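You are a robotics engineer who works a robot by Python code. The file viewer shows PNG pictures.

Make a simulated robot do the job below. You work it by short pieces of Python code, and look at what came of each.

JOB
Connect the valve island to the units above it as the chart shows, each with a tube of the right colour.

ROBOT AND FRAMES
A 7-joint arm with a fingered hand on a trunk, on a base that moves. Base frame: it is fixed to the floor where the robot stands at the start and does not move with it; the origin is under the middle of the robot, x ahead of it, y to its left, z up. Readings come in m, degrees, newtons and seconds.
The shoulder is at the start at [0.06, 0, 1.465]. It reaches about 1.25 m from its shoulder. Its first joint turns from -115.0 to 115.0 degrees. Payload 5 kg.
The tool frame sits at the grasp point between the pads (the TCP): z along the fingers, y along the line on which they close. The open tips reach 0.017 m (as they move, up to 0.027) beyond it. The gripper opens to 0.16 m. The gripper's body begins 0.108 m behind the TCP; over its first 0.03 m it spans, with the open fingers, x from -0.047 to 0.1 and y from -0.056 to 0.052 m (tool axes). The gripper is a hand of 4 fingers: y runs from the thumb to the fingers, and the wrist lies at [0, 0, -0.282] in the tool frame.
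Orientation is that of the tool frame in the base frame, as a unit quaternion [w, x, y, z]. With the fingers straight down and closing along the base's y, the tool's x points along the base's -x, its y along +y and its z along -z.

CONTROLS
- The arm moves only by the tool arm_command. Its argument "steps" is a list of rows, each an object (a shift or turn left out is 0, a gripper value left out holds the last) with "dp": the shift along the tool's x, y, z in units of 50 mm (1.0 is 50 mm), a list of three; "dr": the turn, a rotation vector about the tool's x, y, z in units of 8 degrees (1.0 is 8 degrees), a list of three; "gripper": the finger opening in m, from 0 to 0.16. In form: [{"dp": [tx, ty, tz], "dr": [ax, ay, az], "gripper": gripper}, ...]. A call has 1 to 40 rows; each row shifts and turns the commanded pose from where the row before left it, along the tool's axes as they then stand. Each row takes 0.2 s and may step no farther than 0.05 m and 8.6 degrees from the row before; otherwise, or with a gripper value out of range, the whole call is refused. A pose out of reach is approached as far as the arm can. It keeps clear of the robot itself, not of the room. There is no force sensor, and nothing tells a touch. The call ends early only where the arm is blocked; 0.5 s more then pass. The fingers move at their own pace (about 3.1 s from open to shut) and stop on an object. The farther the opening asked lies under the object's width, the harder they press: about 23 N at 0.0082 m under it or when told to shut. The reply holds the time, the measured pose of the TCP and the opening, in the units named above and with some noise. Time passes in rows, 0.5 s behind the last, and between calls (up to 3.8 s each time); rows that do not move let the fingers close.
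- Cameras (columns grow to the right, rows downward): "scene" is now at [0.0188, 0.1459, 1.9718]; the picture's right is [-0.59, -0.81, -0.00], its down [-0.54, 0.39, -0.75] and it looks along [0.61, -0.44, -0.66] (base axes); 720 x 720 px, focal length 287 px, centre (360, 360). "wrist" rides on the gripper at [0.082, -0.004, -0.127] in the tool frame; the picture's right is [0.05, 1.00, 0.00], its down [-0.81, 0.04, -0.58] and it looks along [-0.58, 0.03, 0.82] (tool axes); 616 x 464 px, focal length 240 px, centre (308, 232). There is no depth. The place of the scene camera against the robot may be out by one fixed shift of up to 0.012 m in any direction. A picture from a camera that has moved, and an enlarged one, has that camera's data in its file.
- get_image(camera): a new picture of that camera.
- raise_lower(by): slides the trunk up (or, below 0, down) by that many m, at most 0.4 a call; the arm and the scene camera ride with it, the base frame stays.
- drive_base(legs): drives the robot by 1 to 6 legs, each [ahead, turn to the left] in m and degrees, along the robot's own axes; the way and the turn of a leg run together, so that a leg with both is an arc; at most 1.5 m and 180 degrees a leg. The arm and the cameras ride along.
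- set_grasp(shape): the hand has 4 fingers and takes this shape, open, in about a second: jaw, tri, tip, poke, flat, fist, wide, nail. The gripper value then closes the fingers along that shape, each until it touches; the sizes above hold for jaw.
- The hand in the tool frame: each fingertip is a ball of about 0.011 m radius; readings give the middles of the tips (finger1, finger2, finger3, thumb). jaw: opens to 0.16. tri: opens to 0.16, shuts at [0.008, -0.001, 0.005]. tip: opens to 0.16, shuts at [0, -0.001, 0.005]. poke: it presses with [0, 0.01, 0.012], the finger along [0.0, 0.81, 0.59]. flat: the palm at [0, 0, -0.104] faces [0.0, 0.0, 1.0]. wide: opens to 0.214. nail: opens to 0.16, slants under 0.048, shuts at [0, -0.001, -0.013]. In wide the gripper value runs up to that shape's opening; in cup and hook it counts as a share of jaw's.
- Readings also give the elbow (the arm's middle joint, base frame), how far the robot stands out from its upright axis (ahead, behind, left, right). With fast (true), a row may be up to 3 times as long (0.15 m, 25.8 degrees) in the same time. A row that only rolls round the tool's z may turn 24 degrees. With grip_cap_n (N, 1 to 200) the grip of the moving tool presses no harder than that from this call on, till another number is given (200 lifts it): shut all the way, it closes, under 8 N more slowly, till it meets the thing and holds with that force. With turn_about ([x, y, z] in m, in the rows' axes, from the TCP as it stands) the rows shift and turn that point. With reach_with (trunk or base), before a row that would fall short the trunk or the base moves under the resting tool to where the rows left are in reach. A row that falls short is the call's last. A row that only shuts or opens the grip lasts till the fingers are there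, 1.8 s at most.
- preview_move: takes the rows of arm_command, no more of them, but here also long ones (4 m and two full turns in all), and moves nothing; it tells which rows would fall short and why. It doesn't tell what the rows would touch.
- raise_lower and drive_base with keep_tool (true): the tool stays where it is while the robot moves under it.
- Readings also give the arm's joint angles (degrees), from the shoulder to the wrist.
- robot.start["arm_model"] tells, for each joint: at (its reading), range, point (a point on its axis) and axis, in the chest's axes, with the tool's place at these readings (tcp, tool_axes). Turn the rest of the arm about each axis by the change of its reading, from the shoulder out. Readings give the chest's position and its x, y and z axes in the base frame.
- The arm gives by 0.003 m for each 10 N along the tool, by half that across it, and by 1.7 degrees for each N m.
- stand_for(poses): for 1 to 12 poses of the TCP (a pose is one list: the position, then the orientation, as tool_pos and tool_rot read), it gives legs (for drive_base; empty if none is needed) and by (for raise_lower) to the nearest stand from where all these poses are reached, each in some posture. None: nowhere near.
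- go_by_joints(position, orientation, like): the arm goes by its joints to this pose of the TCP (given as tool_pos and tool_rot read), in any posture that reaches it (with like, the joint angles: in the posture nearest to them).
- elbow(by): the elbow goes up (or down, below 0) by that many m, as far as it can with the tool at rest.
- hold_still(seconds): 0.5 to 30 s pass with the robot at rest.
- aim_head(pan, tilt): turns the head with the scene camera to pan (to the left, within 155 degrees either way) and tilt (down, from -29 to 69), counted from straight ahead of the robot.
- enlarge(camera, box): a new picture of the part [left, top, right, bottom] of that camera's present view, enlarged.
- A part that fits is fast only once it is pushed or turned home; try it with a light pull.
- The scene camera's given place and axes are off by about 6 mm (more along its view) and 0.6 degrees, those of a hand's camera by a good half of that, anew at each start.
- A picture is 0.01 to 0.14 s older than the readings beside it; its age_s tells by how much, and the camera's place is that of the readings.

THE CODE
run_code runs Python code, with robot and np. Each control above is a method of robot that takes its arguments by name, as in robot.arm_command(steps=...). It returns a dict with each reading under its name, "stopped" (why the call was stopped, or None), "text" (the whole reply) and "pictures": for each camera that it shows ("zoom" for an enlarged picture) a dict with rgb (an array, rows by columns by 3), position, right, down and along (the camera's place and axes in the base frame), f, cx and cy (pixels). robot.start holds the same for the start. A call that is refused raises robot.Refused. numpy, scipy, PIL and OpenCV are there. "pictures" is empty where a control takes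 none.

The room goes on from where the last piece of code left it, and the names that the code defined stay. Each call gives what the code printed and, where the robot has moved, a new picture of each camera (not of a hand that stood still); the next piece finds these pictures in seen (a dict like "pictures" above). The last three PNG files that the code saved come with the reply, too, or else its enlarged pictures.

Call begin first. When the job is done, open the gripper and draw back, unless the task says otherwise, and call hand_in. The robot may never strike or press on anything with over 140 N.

Request:
begin()

```text
The code runs in /workdir/runs/start0.
clock: 0.0
tool_pos: [-0.0381, -0.5434, 1.2155]
tool_rot: [0.0, 0.0, 1.0, 0.0]
opening: 0.1598
shape: jaw
fingertips: [[0.0301, 0.0897, 0.007], [-0.0003, 0.09, 0.0072], [-0.0303, 0.0892, 0.0069], [0.0002, -0.0925, 0.0033]]
joint angles: [88.1, 30.7, -14.6, 120.4, 14.7, 30.6, 156.5]
elbow: [0.0581, -0.2931, 1.8719]
trunk travel left (down, up): [-0.82, 0.17]
robot x, y, heading: [-0.003, 0.0016, -0.0]
stands out: [0.31, 0.31, 0.35, 0.652]
chest position: [0.0003, -0.0004, 1.465]
chest axes: [[1.0, 0.0, 0.0], [0.0, 1.0, 0.0002], [0.0, -0.0002, 1.0]]
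head pan, tilt: [-35.9, 41.6]
at 0 s; pictures: scene, wrist
```

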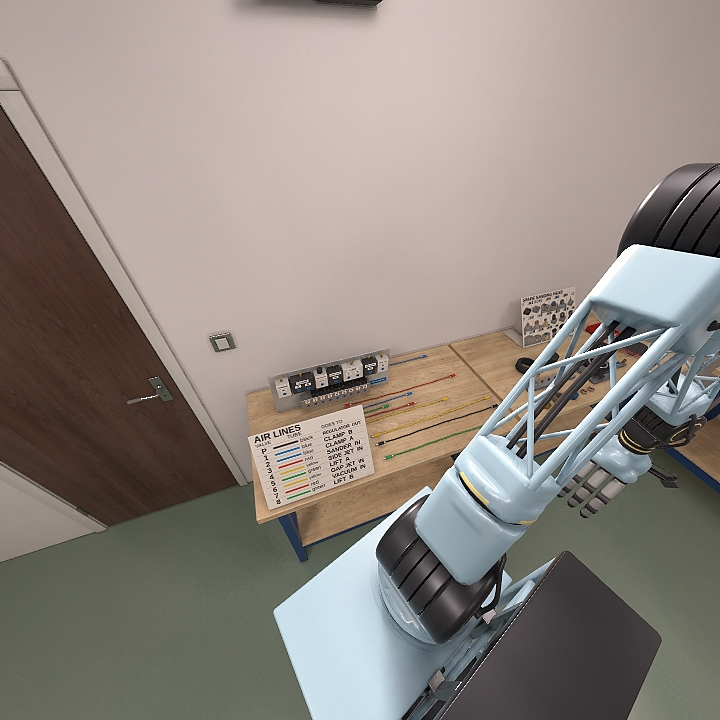

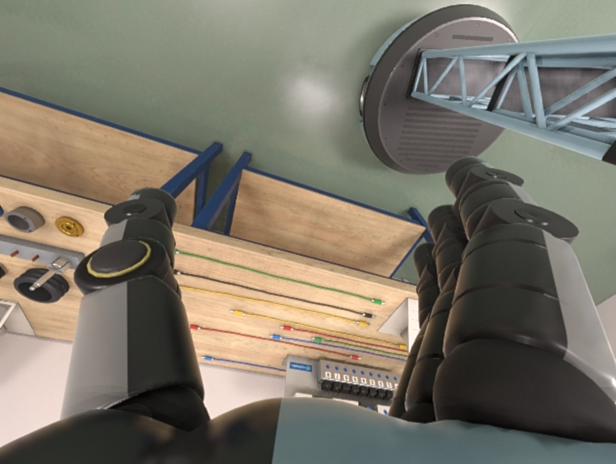

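```python
print(robot.start.keys())
print(robot.start['arm_model'])
for k,v in robot.start['pictures'].items():
    print(k,{a:b for a,b in v.items() if a!='rgb'})
r=robot.enlarge(camera='scene',box=[240,395,380,520])
r=robot.enlarge(camera='scene',box=[265,325,395,435])
r=robot.enlarge(camera='scene',box=[330,330,510,490])
```

```text
dict_keys(['stopped', 'text', 'clock', 'tool_pos', 'tool_rot', 'opening', 'shape', 'fingertips', 'joint angles', 'elbow', 'trunk travel left (down, up)', 'robot x, y, heading', 'stands out', 'chest position', 'chest axes', 'head pan, tilt', 'pictures', 'arm_model'])
{'at': [88.09, 30.71, -14.59, 120.37, 14.73, 30.57, 156.54], 'range': [[-112.0, 112.0], [-18.0, 155.0], [-147.0, 147.0], [2.0, 147.0], [-164.0, 164.0], [-115.0, 115.0], [-172.0, 172.0]], 'point': [[0.06, 0.0002, -0.0999], [0.06, 0.0002, 0.0001], [0.0626, -0.0762, 0.1288], [0.0588, -0.2908, 0.408], [0.0248, -0.397, 0.3022], [-0.0385, -0.5433, 0.0325], [-0.0384, -0.5433, -0.0375]], 'axis': [[0.0, -0.0002, -1.0], [0.9994, 0.0333, 0.0], [0.017, -0.5103, 0.8598], [0.9744, -0.1843, -0.1286], [-0.2019, -0.4668, -0.861], [0.9173, -0.3981, 0.0007], [0.0006, -0.0003, -1.0]], 'slides': [False, False, False, False, False, False, False], 'tcp': [-0.0383, -0.5434, -0.2493], 'tool_axes': [[-1.0, 0.0001, -0.0006], [0.0001, 1.0, -0.0003], [0.0006, -0.0003, -1.0]]}
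scene {'position': array([0.0188, 0.1459, 1.9718]), 'right': array([-5.860e-01, -8.103e-01, -1.000e-04]), 'down': array([-0.5383,  0.3894, -0.7473]), 'along': array([ 0.6056, -0.4379, -0.6644]), 'f': 287.2, 'cx': 360.0, 'cy': 360.0, 'age_s': 0.046}
wrist {'position': array([-0.1211, -0.5483,  1.3423]), 'right': array([-5.300e-02,  9.986e-01,  3.000e-04]), 'down': array([0.8147, 0.0431, 0.5783]), 'along': array([ 0.5775,  0.0309, -0.8158]), 'f': 240.4, 'cx': 308.0, 'cy': 232.0, 'age_s': 0.037}
at 0 s; pictures: 002_zoom.png, 003_zoom.png, 004_zoom.png
```

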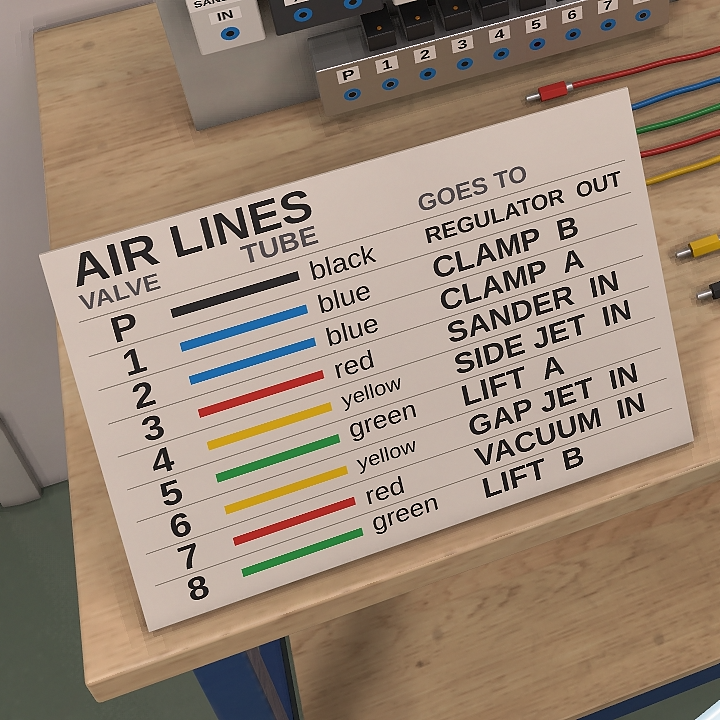

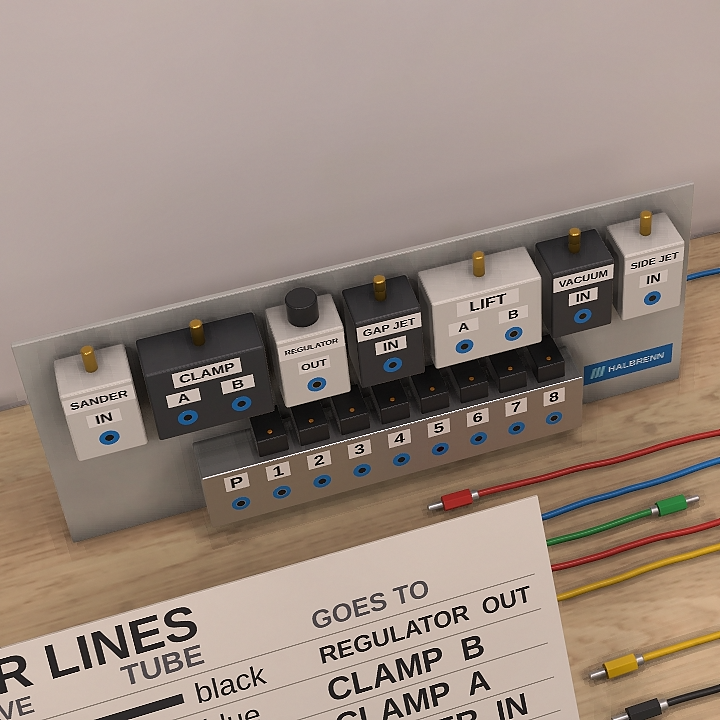

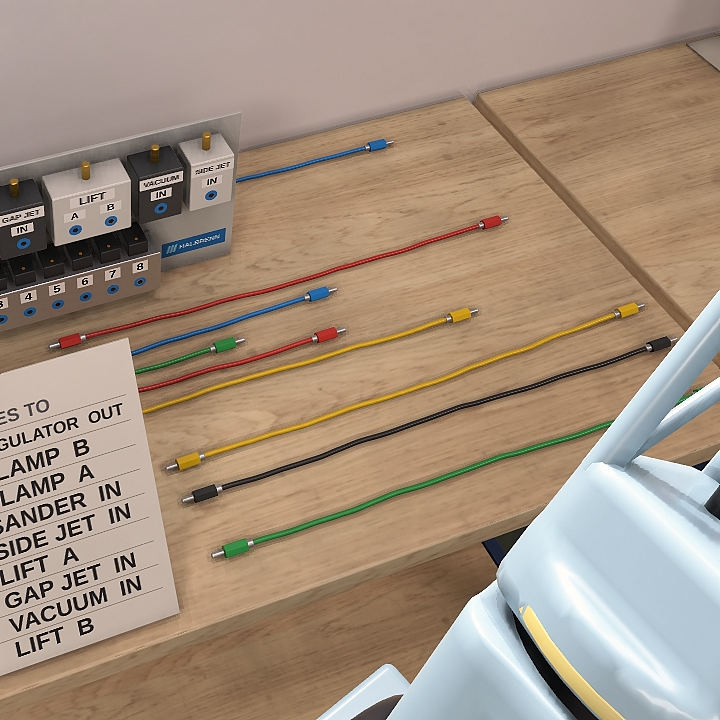

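```python
import time
from scipy.spatial.transform import Rotation as Rot
from PIL import Image, ImageDraw
import cv2
np.set_printoptions(precision=4, suppress=True, linewidth=150)
def ray(p,u,v):
    d=np.array(p['along'])+np.array(p['right'])*(u-p['cx'])/p['f']+np.array(p['down'])*(v-p['cy'])/p['f']
    return np.array(p['position']),d/np.linalg.norm(d)
def proj(p,X):
    d=np.array(X)-p['position']
    z=d@p['along']
    return np.array([p['cx']+p['f']*(d@p['right'])/z,p['cy']+p['f']*(d@p['down'])/z])
def tri(rays):
    A=np.zeros((3,3));b=np.zeros(3)
    for o,d in rays:
        M=np.eye(3)-np.outer(d,d);A+=M;b+=M@o
    X=np.linalg.solve(A,b)
    return X,[np.linalg.norm(np.cross(X-o,d)) for o,d in rays]
def onz(p,u,v,z):
    o,d=ray(p,u,v);return o+d*(z-o[2])/d[2]
def save(p,name):
    Image.fromarray(np.asarray(p['rgb']).astype(np.uint8)).save(name)
S0=robot.start['pictures']['scene'];W0=robot.start['pictures']['wrist']
zs=robot.enlarge(camera='scene',box=[330,330,510,490])['pictures']['zoom']
zw=robot.enlarge(camera='wrist',box=[170,230,420,420])['pictures']['zoom']
print({a:b for a,b in zw.items() if a!='rgb'}, zw['rgb'].shape)
print({a:b for a,b in zs.items() if a!='rgb'})
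```

```text
{'position': array([-0.1211, -0.5483,  1.3423]), 'right': array([-0.053 ,  0.9986,  0.0003]), 'down': array([0.8147, 0.0431, 0.5783]), 'along': array([ 0.5775,  0.0309, -0.8158]), 'f': 587.2, 'cx': 339.7, 'cy': 4.9, 'age_s': 0.037} (464, 616, 3)
{'position': array([0.0188, 0.1459, 1.9718]), 'right': array([-0.586 , -0.8103, -0.0001]), 'down': array([-0.5383,  0.3894, -0.7473]), 'along': array([ 0.6056, -0.4379, -0.6644]), 'f': 1148.9, 'cx': 120.0, 'cy': 160.0, 'age_s': 0.046}
at 0 s; pictures: 005_zoom.png, 006_zoom.png
```

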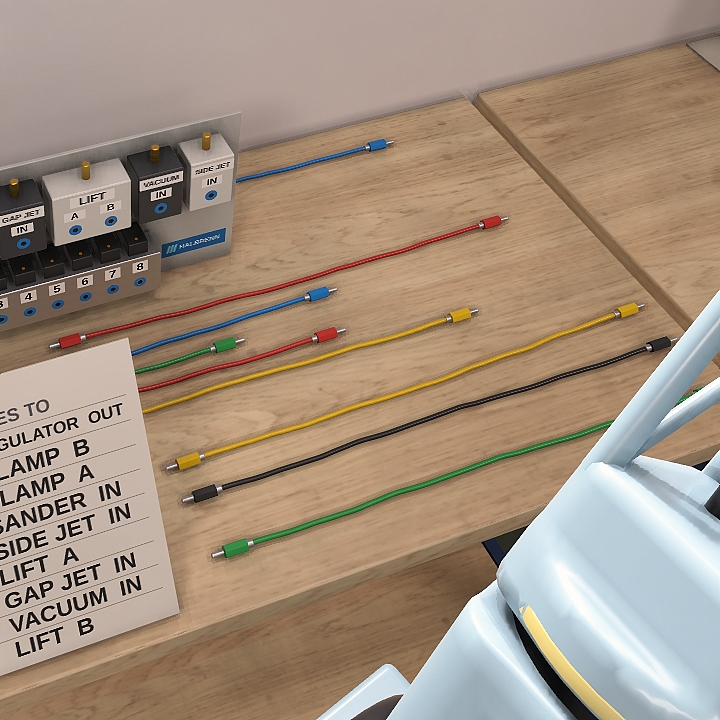

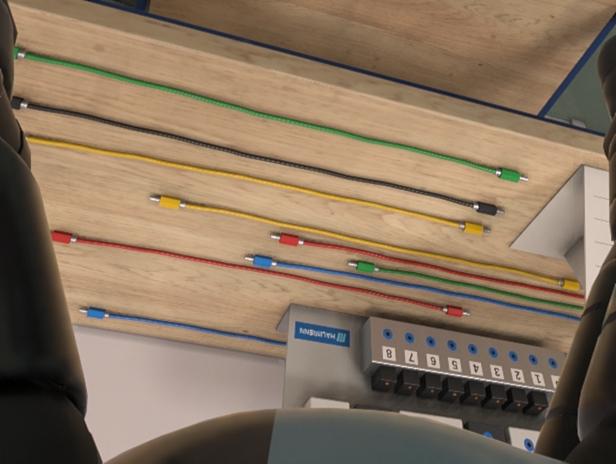

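```python
pairs={'green L':((235,548),(509,175)),'black L':((204,494),(486,208)),'yel L':((188,461),(474,229)),'yel2 R':((460,315),(169,203)),
'red2 R':((326,335),(288,240)),'green2 R':((225,345),(365,267)),'blue R':((318,294),(261,261)),'red L':((69,342),(454,311)),'red R':((490,222),(62,237)),'blueb R':((377,146),(95,313)),
'p8':((140,282),(388,334)),'p7':((113,289),(410,338)),'p6':((85,296),(431,342)),'p4':((30,311),(473,349))}
for k,(a,b) in pairs.items():
    print(k,tri([ray(zs,*a),ray(zw,*b)]))
```

```text
green L (array([ 0.4511, -0.3132,  0.8805]), [np.float64(0.0027891399663455647), np.float64(0.002789139966345618)])
black L (array([ 0.5199, -0.3276,  0.8788]), [np.float64(0.003039357546645727), np.float64(0.0030393575466458357)])
yel L (array([ 0.5598, -0.3368,  0.8833]), [np.float64(0.003530912444952439), np.float64(0.0035309124449525546)])
yel2 R (array([ 0.5255, -0.7343,  0.8852]), [np.float64(0.006116644754660243), np.float64(0.006116644754659891)])
red2 R (array([ 0.6017, -0.5829,  0.8816]), [np.float64(0.004658636721235093), np.float64(0.004658636721235132)])
green2 R (array([ 0.6617, -0.4738,  0.8814]), [np.float64(0.004573716932737092), np.float64(0.004573716932737237)])
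blue R (array([ 0.6567, -0.6211,  0.8803]), [np.float64(0.00507691900218982), np.float64(0.005076919002189889)])
red L (array([ 0.7787, -0.3261,  0.8787]), [np.float64(0.0034205733340222444), np.float64(0.003420573334022048)])
red R (array([ 0.6136, -0.8905,  0.8824]), [np.float64(0.008330819471021017), np.float64(0.008330819471020882)])
blueb R (array([ 0.8151, -0.8832,  0.8808]), [np.float64(0.007037541801632607), np.float64(0.007037541801632391)])
p8 (array([ 0.7782, -0.4318,  0.9169]), [np.float64(0.004709845121878528), np.float64(0.004709845121878516)])
p7 (array([ 0.7878, -0.3979,  0.9173]), [np.float64(0.0048005555091388645), np.float64(0.004800555509139042)])
p6 (array([ 0.7993, -0.3644,  0.9166]), [np.float64(0.004463388654547097), np.float64(0.004463388654546913)])
p4 (array([ 0.818 , -0.2971,  0.9167]), [np.float64(0.004623823818782887), np.float64(0.0046238238187829)])
at 0 s; pictures: none, as the robot has not moved
```

```python
PSI=np.radians(-16.4)
def setB(psi):
    global PSI,EI,EL,RB
    PSI=psi
    EI=np.array([np.cos(psi),np.sin(psi),0]);EL=np.array([-np.sin(psi),np.cos(psi),0]);RB=np.array([EI,EL,[0,0,1]]).T
setB(PSI)
def B(X): return np.asarray(X)@RB      # world->bench
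def Wd(b): return np.asarray(b)@RB.T   # bench->world
def ortho(p,z,a0,a1,l0,l1,res=0.0015,grid=0.1):
    # rows: a from a1 (top) to a0 ; cols: l from l1 (left) to l0
    A=np.arange(a1,a0,-res);L=np.arange(l1,l0,-res)
    LL,AA=np.meshgrid(L,A)
    P=Wd(np.stack([AA,LL,np.full_like(AA,z)],-1))-p['position']
    zz=P@p['along'];zz=np.where(zz<1e-3,np.nan,zz)
    u=p['cx']+p['f']*(P@p['right'])/zz-0.5;v=p['cy']+p['f']*(P@p['down'])/zz-0.5
    im=cv2.remap(np.asarray(p['rgb']).astype(np.uint8),np.nan_to_num(u,nan=-10).astype(np.float32),np.nan_to_num(v,nan=-10).astype(np.float32),cv2.INTER_CUBIC)
    I=Image.fromarray(im);d=ImageDraw.Draw(I)
    if grid:
        for a in np.arange(np.ceil(a0/grid)*grid,a1,grid):
            y=(a1-a)/res;d.line([(0,y),(12,y)],fill=(255,255,255));d.text((14,y-5),'%.2f'%a,fill=(255,255,255))
            for l in np.arange(np.ceil(l0/grid)*grid,l1,grid):
                x=(l1-l)/res;d.line([(x-2,y),(x+2,y)],fill=(0,255,255));d.line([(x,y-2),(x,y+2)],fill=(0,255,255))
        for l in np.arange(np.ceil(l0/grid)*grid,l1,grid):
            x=(l1-l)/res;d.line([(x,0),(x,12)],fill=(255,255,255));d.text((x-12,14),'%.2f'%l,fill=(255,255,255))
    return I
z1=robot.enlarge(camera='scene',box=[235,290,535,590])['pictures']['zoom']
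ortho(z1,0.876,0.35,1.25,-1.0,0.55).save('o.png')
for k,(a,b) in pairs.items():
    print(k,B(tri([ray(zs,*a),ray(zw,*b)])[0]))
```

```text
green L [ 0.5212 -0.1731  0.8805]
black L [ 0.5912 -0.1674  0.8788]
yel L [ 0.6321 -0.1651  0.8833]
yel2 R [ 0.7115 -0.556   0.8852]
red2 R [ 0.7418 -0.3893  0.8816]
green2 R [ 0.7686 -0.2677  0.8814]
blue R [ 0.8054 -0.4104  0.8803]
red L [ 0.8391 -0.093   0.8787]
red R [ 0.8401 -0.681   0.8824]
blueb R [ 1.0313 -0.6172  0.8808]
p8 [ 0.8684 -0.1945  0.9169]
p7 [ 0.8681 -0.1593  0.9173]
p6 [ 0.8696 -0.1239  0.9166]
p4 [ 0.8686 -0.0541  0.9167]
at 0 s; pictures: o.png
```

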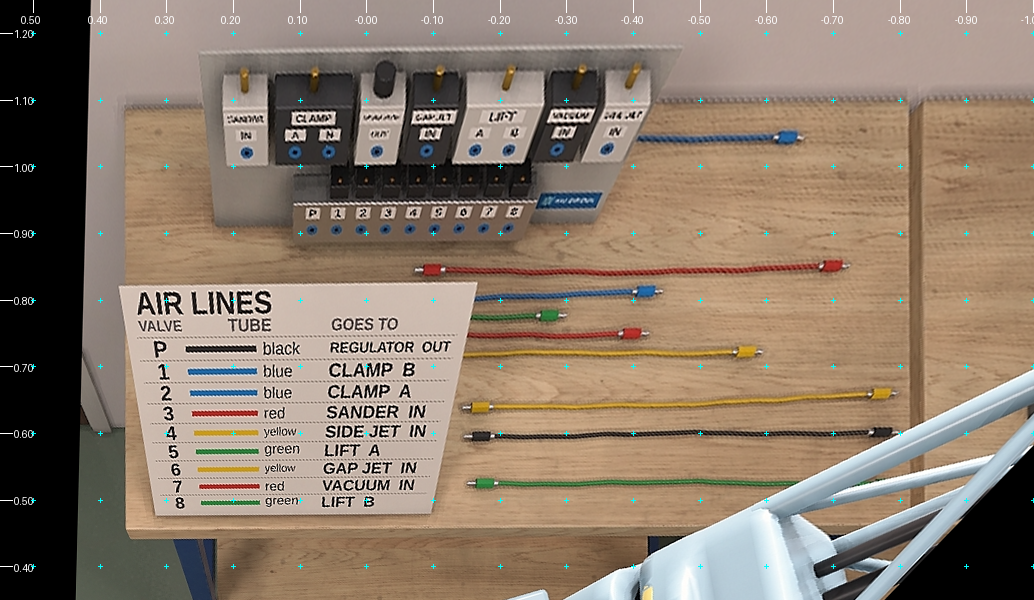

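```python
def q2R(q): return Rot.from_quat([q[1],q[2],q[3],q[0]]).as_matrix()
def R2q(R):
    q=Rot.from_matrix(R).as_quat();return [float(q[3]),float(q[0]),float(q[1]),float(q[2])]
ST={'r':robot.start}
def upd(r):
    ST['r']=r;return r
def cur():
    r=ST['r'];return np.array(r['tool_pos']),q2R(r['tool_rot'])
def Rz(d): return Rot.from_euler('z',d,degrees=True).as_matrix()
def Ry(d): return Rot.from_euler('y',d,degrees=True).as_matrix()
def Rx(d): return Rot.from_euler('x',d,degrees=True).as_matrix()
def TR(yaw=0,tilt=0,roll=0,spin=0):
    # bench-frame yaw; fingers lean forward by tilt; roll about forward axis; spin about tool z
    return RB@Rz(yaw)@Rx(roll)@Ry(-tilt)@np.diag([-1.,1,-1])@Rz(spin)
def rows_to(p0,R0,p1,R1,step=0.045,ang=7.5,g=None):
    rv=Rot.from_matrix(R0.T@R1).as_rotvec()
    n=int(max(1,np.ceil(np.linalg.norm(p1-p0)/step),np.ceil(np.degrees(np.linalg.norm(rv))/ang)))
    rows=[];R=R0.copy();dR=Rot.from_rotvec(rv/n).as_matrix()
    for i in range(n):
        row={'dp':[float(x) for x in R.T@(p1-p0)/n/0.05],'dr':[float(x) for x in np.degrees(rv/n)/8]}
        if g is not None: row['gripper']=float(g)
        rows.append(row);R=R@dR
    return rows
def brief(r):
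    p=np.array(r['tool_pos'])
    print('t',r['clock'],'tcpB',B(p),'open',r['opening'],'J',r['joint angles'],'stopped',r['stopped'])
def path(wps,step=0.045,ang=7.5,g=None,quiet=False,**kw):
    p,R=cur();rows=[]
    for p1,R1 in wps:
        p1=p if p1 is None else np.asarray(p1,float);R1=R if R1 is None else R1
        rows+=rows_to(p,R,p1,R1,step,ang,g);p,R=p1,R1
    for i in range(0,len(rows),40):
        r=upd(robot.arm_command(steps=rows[i:i+40],**kw))
        if r['stopped']: break
    pm,Rm=cur()
    e=np.linalg.norm(pm-p);ea=np.degrees(np.linalg.norm(Rot.from_matrix(Rm.T@R).as_rotvec()))
    if not quiet or r['stopped'] or e>0.004:
        brief(r);print('   err mm %.1f deg %.2f'%(e*1000,ea))
    return r
def mv(b,R=None,**kw): return path([(None if b is None else Wd(b),R)],**kw)
def prev(wps):
    p,R=cur();rows=[]
    for p1,R1 in wps:
        rows+=rows_to(p,R,np.asarray(p1,float),R1);p,R=np.asarray(p1,float),R1
    return robot.preview_move(steps=rows[:40])['text']
print(B(cur()[0]))
print(prev([(Wd([0.45,-0.5,1.3]),TR(0,0)),(Wd([0.75,-0.3,1.3]),TR(0,0))]))
```

```text
[ 0.1169 -0.532   1.2155]
would fall short: row 11, 12, 13, 14, 15, 16, 17 (row 11: joint 7 at its end (1 is at the shoulder); short by 0.006 m and 0.0 degrees; another posture of the arm reaches the last pose; with reach_with the robot looks for a place from which the rows are in reach)
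fingertips at the last pose, as now bent (base frame): [[0.631, -0.405, 1.294], [0.66, -0.414, 1.294], [0.688, -0.422, 1.294], [0.608, -0.588, 1.297]]
at 0 s; pictures: scene, wrist
```

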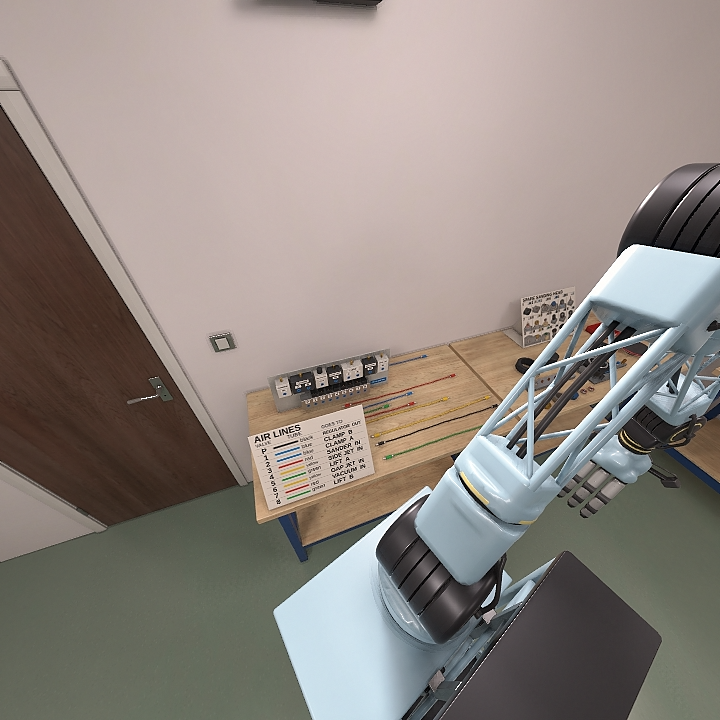

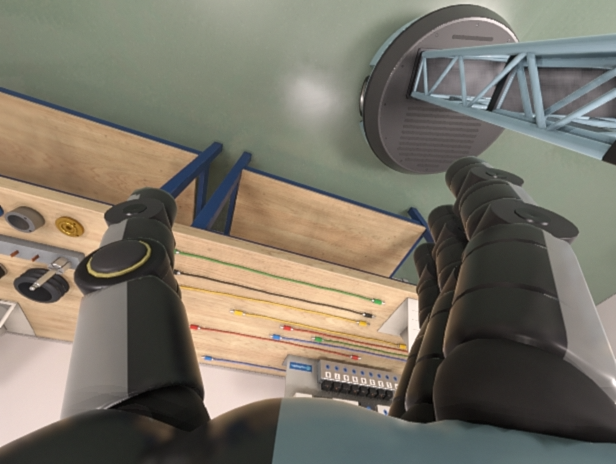

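```python
AM=robot.start['arm_model']
Q0=np.array(AM['at']);QR=np.array(AM['range']);AP=np.array(AM['point']);AA_=np.array(AM['axis']);AA_/=np.linalg.norm(AA_,axis=1)[:,None]
T0=np.array(AM['tcp']);TA=np.array(AM['tool_axes']).T
def fk(q,full=False):
    R=np.eye(3);t=np.zeros(3);pts=[]
    for i in range(7):
        pts.append(R@AP[i]+t)
        Ri=Rot.from_rotvec(AA_[i]*np.radians(q[i]-Q0[i])).as_matrix()
        t=t+R@(AP[i]-Ri@AP[i]);R=R@Ri
    if full: return R@T0+t,R@TA,np.array(pts)
    return R@T0+t,R@TA
from scipy.optimize import least_squares
def chest():
    r=ST['r'];return np.array(r['chest position']),np.array(r['chest axes']).T
def ik(p,R,q0,ch=None,w=0.002):
    c,C=ch or chest()
    pc=C.T@(p-c);Rc=C.T@R
    def f(q):
        a,b=fk(q)
        return np.r_[(a-pc)*100,Rot.from_matrix(b.T@Rc).as_rotvec()*30,(q-q0)*w]
    s=least_squares(f,np.clip(q0,QR[:,0]+1,QR[:,1]-1),bounds=(QR[:,0],QR[:,1]))
    return s.x,np.linalg.norm(s.fun[:6])
print(fk(np.array([0,30,0,120,0,30,0.])))
for j7 in (-120,60):
  for yaw,tilt,spin in[(0,0,0),(0,30,0),(90,30,0),(-90,30,0),(0,50,180)]:
    print(yaw,tilt,spin,ik(Wd([0.8,-0.1,0.95]),TR(yaw,tilt,0,spin),np.array([20,60,0,90,0,30,j7])))
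```

```text
(array([ 0.6148,  0.0002, -0.2485]), array([[ 0.0001,  1.    ,  0.    ],
       [ 1.    , -0.0001, -0.0002],
       [-0.0002,  0.    , -1.    ]]))
0 0 0 (array([  22.3026,   68.6966,   -4.6551,   80.9708,    8.5342,   30.6756, -104.958 ]), np.float64(0.00023073804703559994))
0 30 0 (array([  35.689 ,   65.9127,   10.1225,  102.3696,    2.0102,  -16.8162, -109.5823]), np.float64(0.000757802031540337))
90 30 0 (array([  70.3925,  102.5579,   74.5156,   71.2582,  -65.9417,   64.0305, -172.    ]), np.float64(0.00783359383238127))
-90 30 0 (array([-13.4803,  83.4674, -45.4222,  80.1826,  30.334 ,  34.8418,  -8.691 ]), np.float64(0.0016998846771303464))
0 50 180 (array([ -30.76  ,  117.9439,  -70.2064,  108.1293,   -7.0714,  -68.3067, -172.    ]), np.float64(0.0015639374825876056))
0 0 0 (array([ 41.9578,  72.2064,  25.9107,  80.9717, -43.6456,  37.071 , -69.8479]), np.float64(0.0019009181228547458))
0 30 0 (array([  2.5928,  71.6928, -30.7526, 102.3611, -46.4068, -33.1335, -30.5713]), np.float64(0.0014927767922506712))
90 30 0 (array([ 35.3081,  74.9551,  -0.4095,  71.2486,  37.8907,  51.2207, 132.2245]), np.float64(0.0010259721898137528))
-90 30 0 (array([  5.9291,  72.6994, -13.1317,  80.1817, -31.1635,  35.0289,  32.9888]), np.float64(0.0002915922037315924))
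0 50 180 (array([ 40.6319,  71.7634,  12.7737, 108.1366,  -9.8208, -46.3221,  74.4459]), np.float64(0.0010567534461753507))
at 0 s; pictures: none, as the robot has not moved
```

```python
p=Wd([0.55,-0.35,1.27]);R=TR(0,0)
q,e=ik(p,R,np.array([50,45,0,100,0,35,-130]));print(q,e)
r=upd(robot.go_by_joints(position=list(map(float,p)),orientation=R2q(R),like=list(map(float,q))));brief(r)
r=upd(robot.drive_base(legs=[[0,-16.4]],keep_tool=True));brief(r);print(r['text'])
r=upd(robot.aim_head(pan=-15,tilt=52))
```

```text
[  51.6704   29.7034   -1.7926  110.3631    1.3884   39.9543 -127.8993] 0.0001311885727010807
t 9.6 tcpB [ 0.55   -0.3494  1.2699] open 0.1598 J [52.8, 29.7, -0.3, 110.4, 0.1, 39.9, -126.8] stopped None
t 13.2 tcpB [ 0.5494 -0.3508  1.2692] open 0.1598 J [39.8, 28.8, 5.4, 112.2, -4.1, 39.2, -121.7] stopped None
clock: 13.2
tool_pos: [0.428, -0.4916, 1.2692]
tool_rot: [0.0, 0.146, 0.989, -0.001]
opening: 0.1598
shape: jaw
fingertips: [[0.0297, 0.09, 0.0055], [0.0, 0.09, 0.0056], [-0.03, 0.0901, 0.0055], [0.0002, -0.0925, 0.0033]]
joint angles: [39.8, 28.8, 5.4, 112.2, -4.1, 39.2, -121.7]
elbow: [0.2149, -0.2453, 1.8824]
trunk travel left (down, up): [-0.82, 0.17]
robot x, y, heading: [0.0038, -0.0017, -16.9]
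stands out: [0.619, 0.31, 0.35, 0.458]
chest position: [0.0005, -0.0001, 1.4651]
chest axes: [[0.9589, -0.2838, -0.0001], [0.2838, 0.9589, -0.0001], [0.0001, 0.0, 1.0]]
head pan, tilt: [-35.9, 41.6]
at 14 s; pictures: scene, wrist
```

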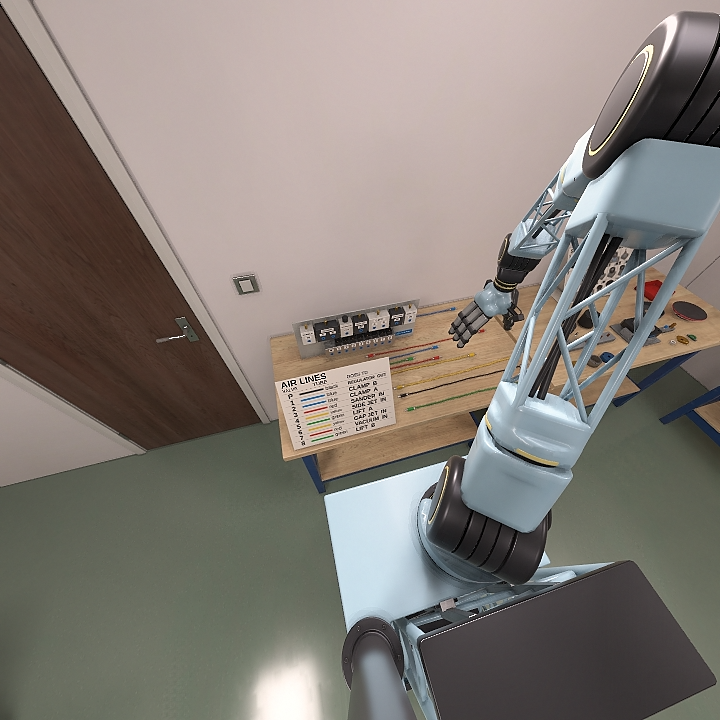

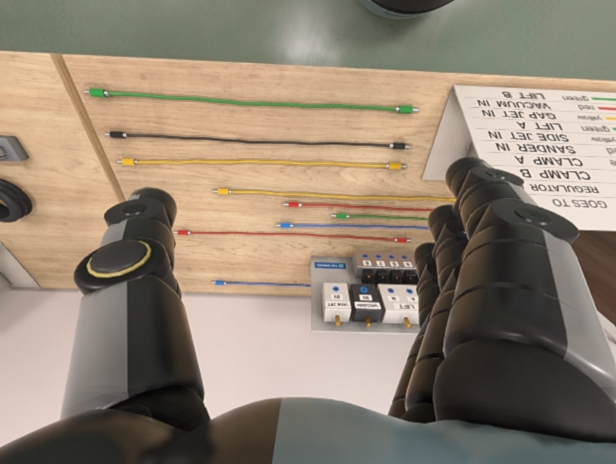

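```python
def img(cam='wrist'):
    return robot.get_image(camera=cam)['pictures'][cam]
def zoom(cam,box):
    return robot.enlarge(camera=cam,box=[float(x) for x in box])['pictures']['zoom']
V={}
V['a']=img()
r=upd(robot.set_grasp(shape='tip'));print(r['fingertips'],r['opening'])
mv([0.78,-0.25,1.22],TR(0,0))
V['b']=img()
mv([0.8,0.05,1.22],TR(0,-15))
V['c']=img()
ortho(V['b'],0.876,0.35,1.25,-1.0,0.55).save('o1.png')
ortho(V['c'],0.876,0.35,1.25,-1.0,0.55).save('o2.png')
save(V['b'],'b.png')
```

```text
[[0.0299, 0.1205, -0.0105], [0.0, 0.09, 0.0056], [-0.0312, 0.1205, -0.0111], [-0.0003, -0.0931, 0.0047]] 0.1598
t 17.2 tcpB [ 0.7826 -0.2493  1.2227] open 0.1598 J [22.9, 46.5, 6.2, 85.3, -6.2, 48.6, -104.7] stopped None
   err mm 3.8 deg 0.22
t 19.1 tcpB [0.7985 0.05   1.2177] open 0.1598 J [0.4, 52.3, 6.9, 75.4, -4.8, 67.5, -82.9] stopped None
   err mm 2.8 deg 0.24
at 19 s; pictures: scene, wrist, o1.png, o2.png, b.png
```

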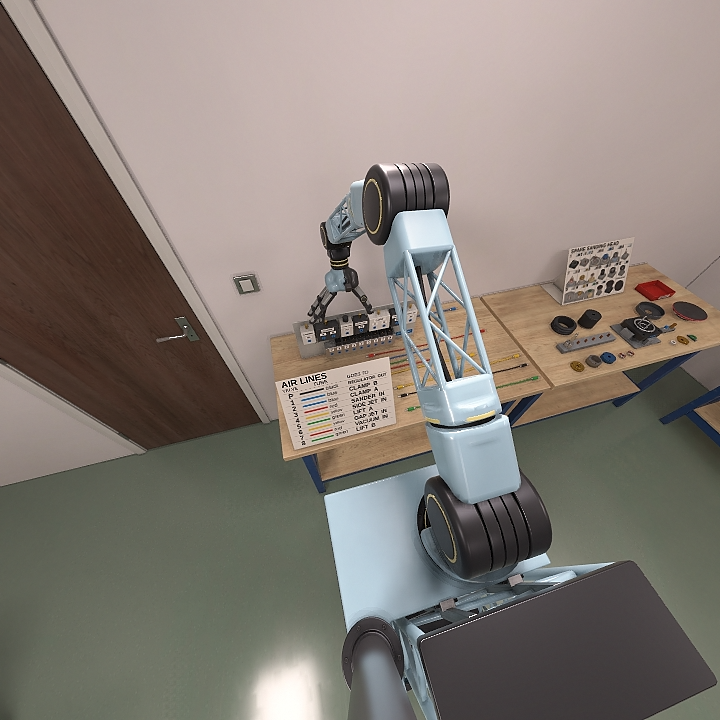

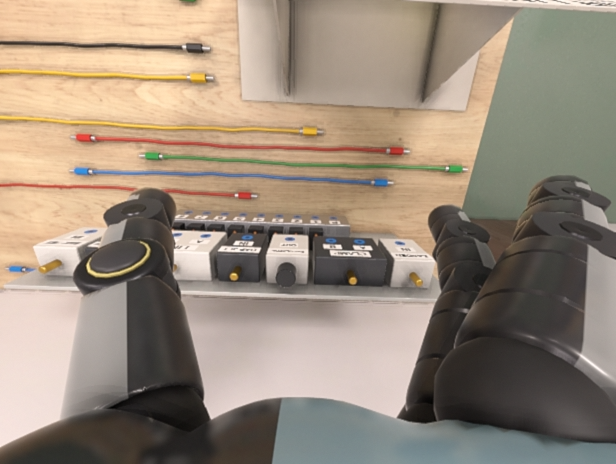

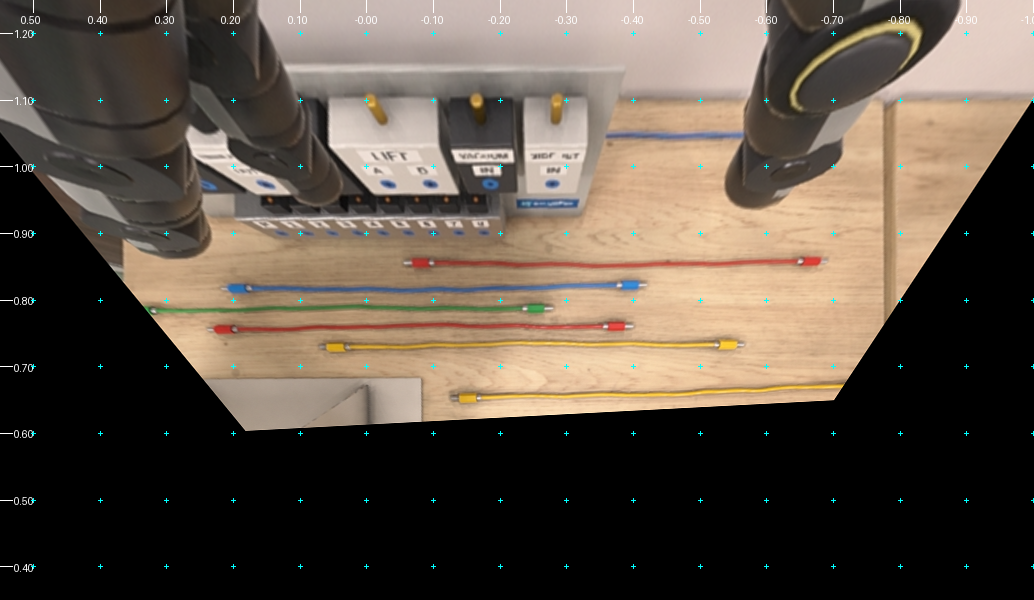

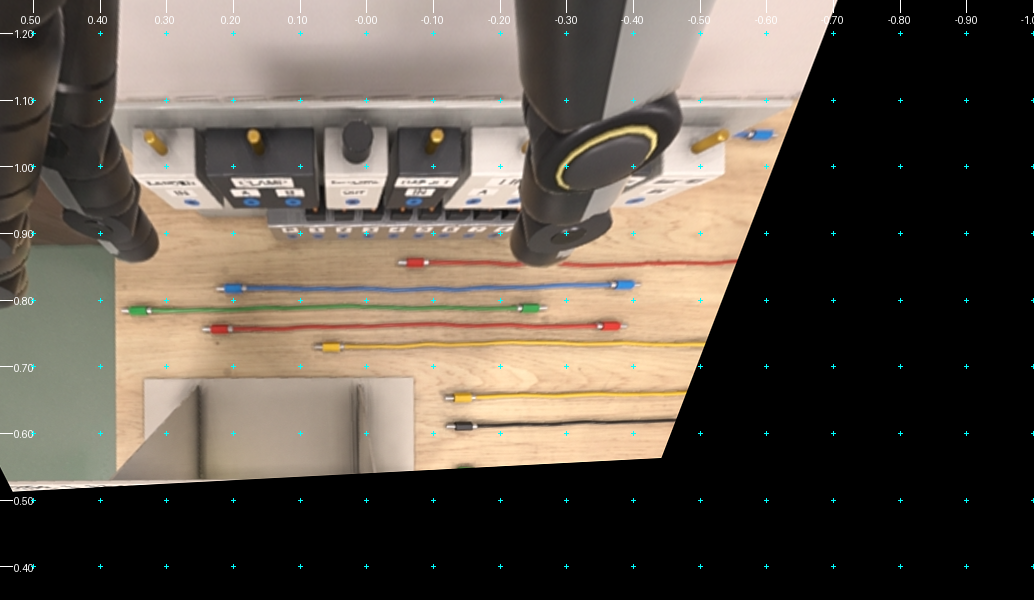

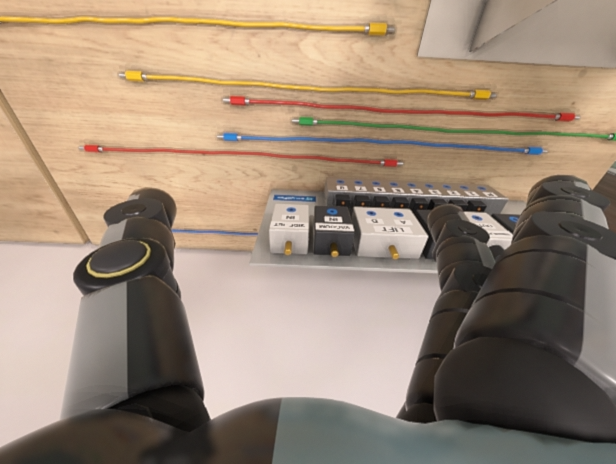

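```python
for i in range(3):
    r=upd(robot.hold_still(seconds=0.5));print(B(r['tool_pos']),r['tool_rot'])
def grip(g,n=1,**kw):
    r=upd(robot.arm_command(steps=[{'gripper':float(g)}]*n,**kw));return r
mv([0.62,-0.3,1.25],TR(0,0))
for g in (0.05,0.03,0.012):
    r=grip(g,2);print(g,r['opening'],r['fingertips'],r['clock'])
V['d']=img()
S=img('scene');u=proj(S,cur()[0]+[0,0,0.08]);print(u)
z=zoom('scene',[u[0]-60,u[1]-60,u[0]+60,u[1]+60])
```

```text
[0.7992 0.0495 1.2166] [-0.127, 0.142, 0.982, 0.018]
[0.7994 0.0495 1.2165] [-0.127, 0.142, 0.982, 0.018]
[0.7994 0.0496 1.2165] [-0.127, 0.142, 0.982, 0.018]
t 22.8 tcpB [ 0.617  -0.3008  1.2524] open 0.1598 J [32.7, 32.9, 5.5, 107.5, -4.2, 40.0, -115.0] stopped None
   err mm 3.9 deg 0.23
0.05 0.0502 [[0.0297, 0.1251, -0.015], [0.0, 0.0347, 0.0065], [-0.0297, 0.1236, -0.014], [0.0003, -0.0384, 0.0037]] 25.7
0.03 0.03 [[0.0297, 0.1212, -0.0112], [0.0001, 0.025, 0.0059], [-0.0296, 0.1235, -0.0138], [-0.0011, -0.0269, 0.0035]] 27.2
0.012 0.0118 [[0.0298, 0.1222, -0.012], [0.0001, 0.0164, 0.0059], [-0.0296, 0.1219, -0.0134], [-0.0006, -0.0174, 0.0046]] 28.9
[456.7037 307.6847]
at 29 s; pictures: scene, wrist, 030_zoom.png
```

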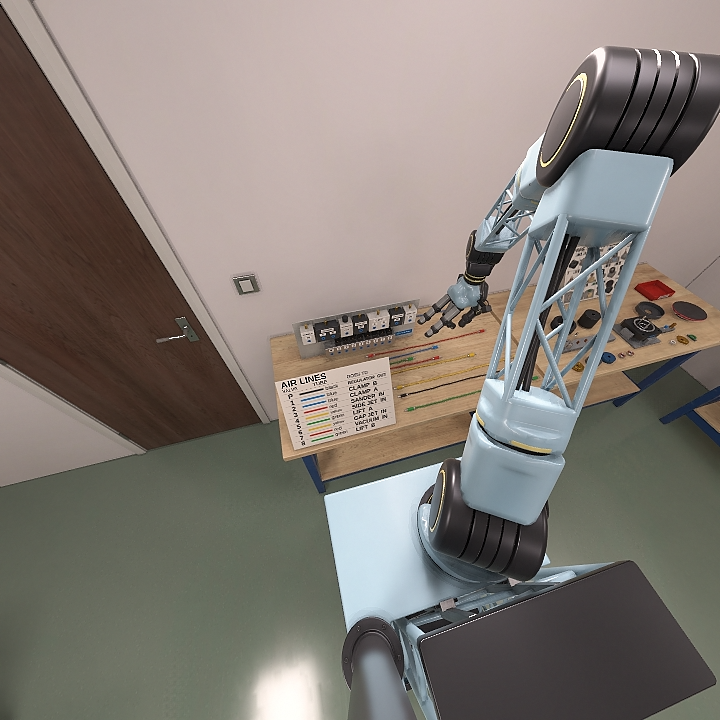

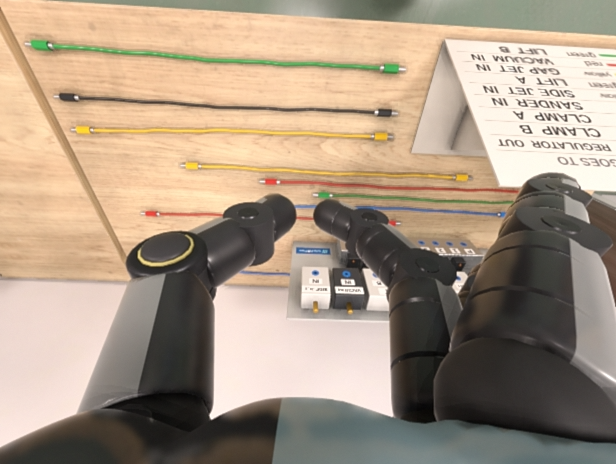

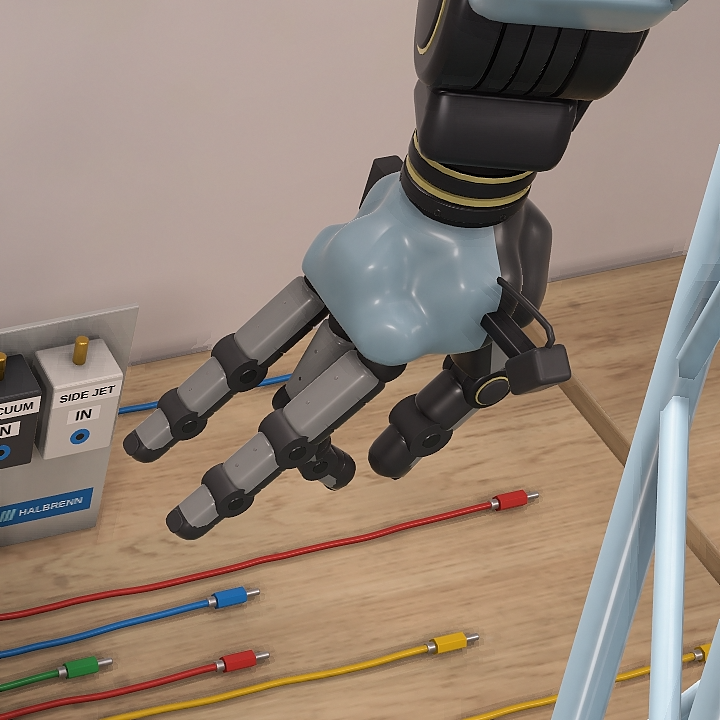

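```python
Sz=zoom('scene',[260,290,440,470]);V['d']=img();Wz=zoom('wrist',[270,20,616,330])
save(Sz,'s.png');save(Wz,'w.png')
print(Wz['rgb'].shape,Wz['f'],Wz['cx'],Wz['cy'])
```

```text
(464, 616, 3) 359.9 155.0 317.3
at 29 s; pictures: s.png, w.png
```

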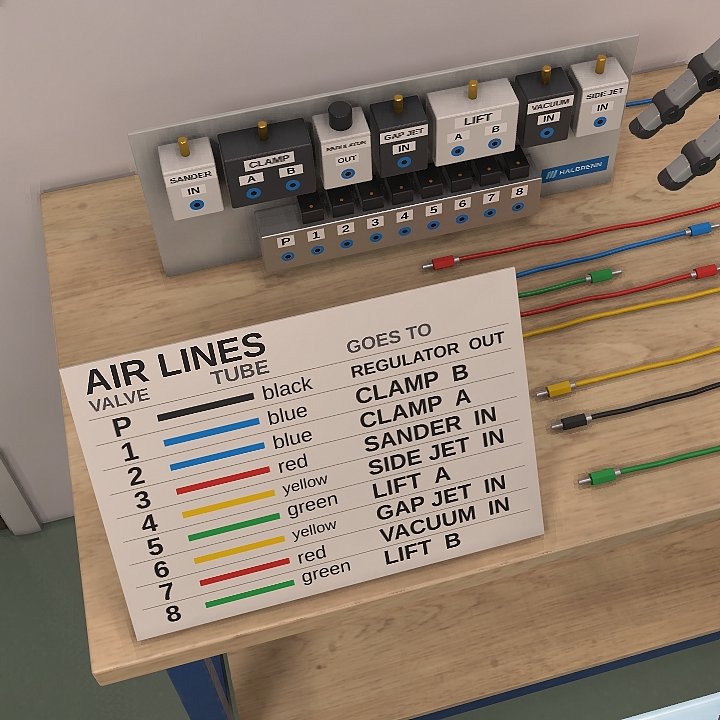

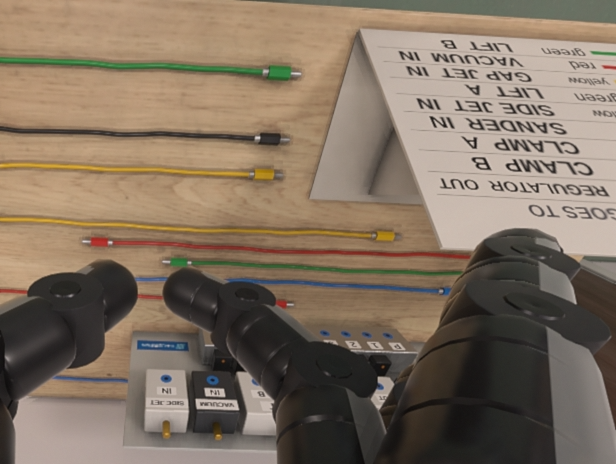

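```python
for k,(a,b) in {'chart TR':((514,267),(444,248)),'chart BR':((544,534),(361,29)),'sidejet':((599,122),(166,379)),'vac':((547,132),(214,381)),'P':((288,257),(389,336)),'panel TR':((638,36),(123,446)),'panel BR':((610,194),(130,331)),'gL':((600,478),(280,72))}.items():
    X,e=tri([ray(Sz,*a),ray(Wz,*b)]);print(k,B(X),np.round(e,4))
print(B(onz(Sz,60,369,1.09)))
```

```text
chart TR [ 0.6304 -0.0902  1.1359] [0.0019 0.0019]
chart BR [ 0.4853 -0.089   0.8835] [0.0071 0.0071]
sidejet [ 0.8575 -0.2741  1.0545] [0.0016 0.0016]
vac [ 0.8583 -0.2132  1.0541] [0.0016 0.0016]
P [0.8673 0.0874 0.9256] [0.0015 0.0015]
panel TR [ 0.9012 -0.3246  1.1261] [0.0049 0.0049]
panel BR [ 0.9015 -0.328   0.886 ] [0.0072 0.0072]
gL [ 0.5284 -0.1665  0.885 ] [0.0064 0.0064]
[0.657  0.3269 1.09  ]
at 29 s; pictures: none, as the robot has not moved
```

```python
def camtool(p,tp,tR):
    return tR.T@(p['position']-tp), tR.T@np.array([p['right'],p['down'],p['along']]).T
tp,tR=cur();c,C=camtool(V['d'],tp,tR);print(c);print(C)
def toolray(u,v,p):
    d=C@np.array([(u-p['cx'])/p['f'],(v-p['cy'])/p['f'],1]);return c,d
def onx(u,v,x,p):
    o,d=toolray(u,v,p);return o+d*(x-o[0])/d[0]
for k,uv,x in [('f2 dip',(370,215),0.012),('f2 pip',(428,265),0.012),('th ip',(242,214),0.013),('th mp',(165,248),0.015),('f2 tip',(330,215),0),('th tip',(277,213),0),('f1 dip',(553,182),0.042),('f1 pip',(548,220),0.042)]:
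    print(k,onx(*uv,x,V['d']))
z=zoom('wrist',[200,150,420,310])
```

```text
[ 0.083  -0.0048 -0.1266]
[[ 0.0557 -0.8165 -0.5747]
 [ 0.9985  0.0451  0.0326]
 [-0.0008 -0.5756  0.8178]]
f2 dip [ 0.012   0.0358 -0.0054]
f2 pip [ 0.012   0.0531 -0.0471]
th ip [ 0.013  -0.0372 -0.0126]
th mp [ 0.015  -0.0621 -0.0465]
f2 tip [0.     0.0148 0.0126]
th tip [ 0.     -0.0208  0.0119]
f1 dip [ 0.042   0.1178 -0.0163]
f1 pip [ 0.042   0.0833 -0.0541]
at 29 s; pictures: 035_zoom.png
```

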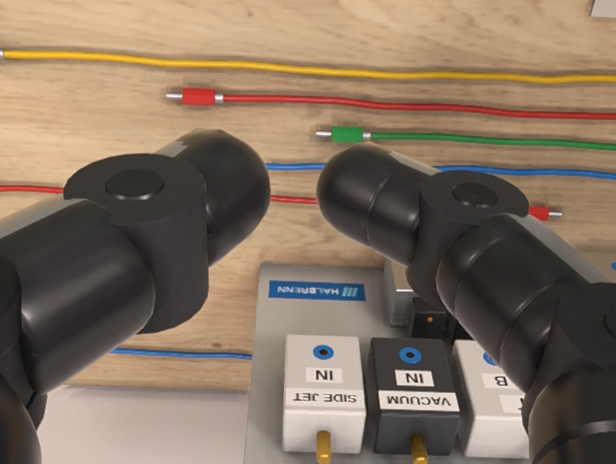

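```python
def seg(a,b,r,n=5):
    return [np.r_[np.array(a)+(np.array(b)-np.array(a))*t,r] for t in np.linspace(0,1,n)]
def handspheres(g):
    h=g/2;S=[];N=[]
    def add(n,l):
        S.extend(l);N.extend([n]*len(l))
    k=min(1,g/0.16)
    add('f2',seg([0,h+0.011,0.006],[0,h+0.028-0.025*k,-0.009-0.008*k],0.011,3)+seg([0,h+0.028-0.025*k,-0.009-0.008*k],[0,0.047+0.3*h,-0.048-0.01*k],0.013)+seg([0,0.047+0.3*h,-0.048-0.01*k],[0,0.04,-0.105],0.014))
    add('th',seg([0,-h-0.012,0.004],[0,-h-0.031+0.025*k,-0.013-0.008*k],0.012,3)+seg([0,-h-0.031+0.025*k,-0.013-0.008*k],[0,-0.06-0.25*h,-0.047-0.01*k],0.015)+seg([0,-0.06-0.25*h,-0.047-0.01*k],[0,-0.042,-0.105],0.017))
    for x,n in((0.03,'f1'),(-0.03,'f3')):
        add(n,seg([x,0.122,-0.012],[x,0.085,-0.06],0.012)+seg([x,0.085,-0.06],[x,0.04,-0.108],0.014))
    add('palm',[np.array([x,y,z,0.025]) for x in(-0.025,0,0.025) for y in(-0.032,0,0.03) for z in(-0.128,-0.145)])
    add('cam',[np.array([x,y,-0.128,0.02]) for x in(0.06,0.083) for y in(-0.015,0.005)])
    add('wrist',seg([0,0,-0.17],[0,0,-0.22],0.045,3)+seg([0,0,-0.26],[0,0,-0.29],0.07,2))
    return np.array(S),N
ZB=0.878
def boxd(P,lo,hi):
    d=np.maximum(np.array(lo)-P,P-np.array(hi));return np.linalg.norm(np.maximum(d,0),axis=1)+np.minimum(d.max(1),0)
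ENV={'island':([0.872,-0.22,0.88],[0.92,0.125,0.96]),'valves':([0.88,-0.22,0.95],[0.92,0.08,0.99]),'units':([0.865,-0.305,1.025],[0.92,0.22,1.11]),'nip':([0.878,-0.29,1.10],[0.90,0.2,1.135]),'panel':([0.905,-0.33,0.87],[0.93,0.245,1.135]),'wall':([1.10,-3,0],[2,3,3]),'cbase':([0.48,-0.09,0.87],[0.69,0.335,0.886])}
def envd(P):
    D={k:boxd(P,*v) for k,v in ENV.items()}
    D['bench']=P[:,2]-ZB
    # chart as triangular prism
    tri_=np.array([[0.48,0.878],[0.64,1.14],[0.69,0.878]])
    q=P[:,[0,2]];dm=np.full(len(P),9.);ins=np.ones(len(P),bool)
    for i in range(3):
        a,b=tri_[i],tri_[(i+1)%3];t=np.clip((q-a)@(b-a)/((b-a)@(b-a)),0,1)
        dm=np.minimum(dm,np.linalg.norm(q-a-t[:,None]*(b-a),axis=1));ins&=((b-a)[0]*(q-a)[:,1]-(b-a)[1]*(q-a)[:,0])<0
    dl=np.maximum(-0.093-P[:,1],P[:,1]-0.335)
    d2=np.where(ins,-dm,dm)
    D['chart']=np.hypot(np.maximum(d2,0),np.maximum(dl,0))+np.minimum(np.maximum(d2,dl),0)
    return D
def clear(b,R,g=0.02,top=3,skip=()):
    S,N=handspheres(g);P=np.asarray(b)+S[:,:3]@(RB.T@R).T
    out={}
    for k,d in envd(P).items():
        d=d-S[:,3]
        for n,x in zip(N,d):
            if (n,k) in skip or k in skip: continue
            out[(n,k)]=min(out.get((n,k),9),x)
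    return [(k[0]+'/'+k[1],round(float(v)*1000,1)) for k,v in sorted(out.items(),key=lambda t:t[1])[:top]]
def clearpath(wps,g=0.02,skip=()):
    p,R=cur();b=B(p);worst=('',999)
    for b1,R1 in wps:
        b1=np.asarray(b1,float);rv=Rot.from_matrix(R.T@R1).as_rotvec()
        for t in np.linspace(0,1,12)[1:]:
            c_=clear(b+(b1-b)*t,R@Rot.from_rotvec(rv*t).as_matrix(),g,1,skip)[0]
            if c_[1]<worst[1]: worst=c_
        b,R=b1,R1
    return worst
def go(b,R=None,tol=0.0006,minc=8,step=0.045,ang=7.5,skip=(),fix=2,quiet=False,**kw):
    b=B(cur()[0]) if b is None else np.asarray(b,float)
    R=cur()[1] if R is None else R
    w=clearpath([(b,R)],ST['r']['opening'],skip)
    if w[1]<minc: raise Exception('clearance %s'%(w,))
    p,R0=cur();rows=rows_to(p,R0,Wd(b),R,step,ang)
    for i in range(0,len(rows),40):
        r=upd(robot.arm_command(steps=rows[i:i+40],**kw))
        if r['stopped']: print('STOPPED',r['stopped']);brief(r);return r
    for i in range(fix):
        p,R0=cur();e=np.linalg.norm(p-Wd(b))
        if e<tol or e>0.012: break
        r=upd(robot.arm_command(steps=rows_to(p,R0,Wd(b),R)))
    p,R0=cur();e=np.linalg.norm(p-Wd(b));ea=np.degrees(np.linalg.norm(Rot.from_matrix(R0.T@R).as_rotvec()))
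    if not quiet or e>0.003: print('at',B(p),'err %.1fmm %.2fdeg'%(e*1000,ea),'J',r['joint angles'],'clr',w)
    return r
r=grip(0.15,2)
CAL=[]
def snap(box=None):
    r=upd(robot.hold_still(seconds=0.5))
    p=img() if box is None else zoom('wrist',box)
    tp,tR=cur();p['tp']=tp;p['tR']=tR;return p
for b,R in [([0.74,-0.3,1.10],TR(0,10)),([0.76,-0.25,1.0],TR(10,20))]:
    go(b,R);CAL.append(snap([154,116,462,348]));save(CAL[-1],'c%d.png'%len(CAL))
```

```text
at [ 0.7402 -0.3013  1.0988] err 1.8mm 0.18deg J [30.5, 51.5, 7.1, 96.5, -2.5, 23.4, -114.4] clr ('f1/chart', 79.9)
at [ 0.7598 -0.2509  1.0003] err 1.0mm 0.24deg J [35.1, 61.1, 15.0, 98.8, -7.6, 5.4, -122.1] clr ('f1/chart', 46.2)
at 37 s; pictures: scene, wrist, c1.png, c2.png
```

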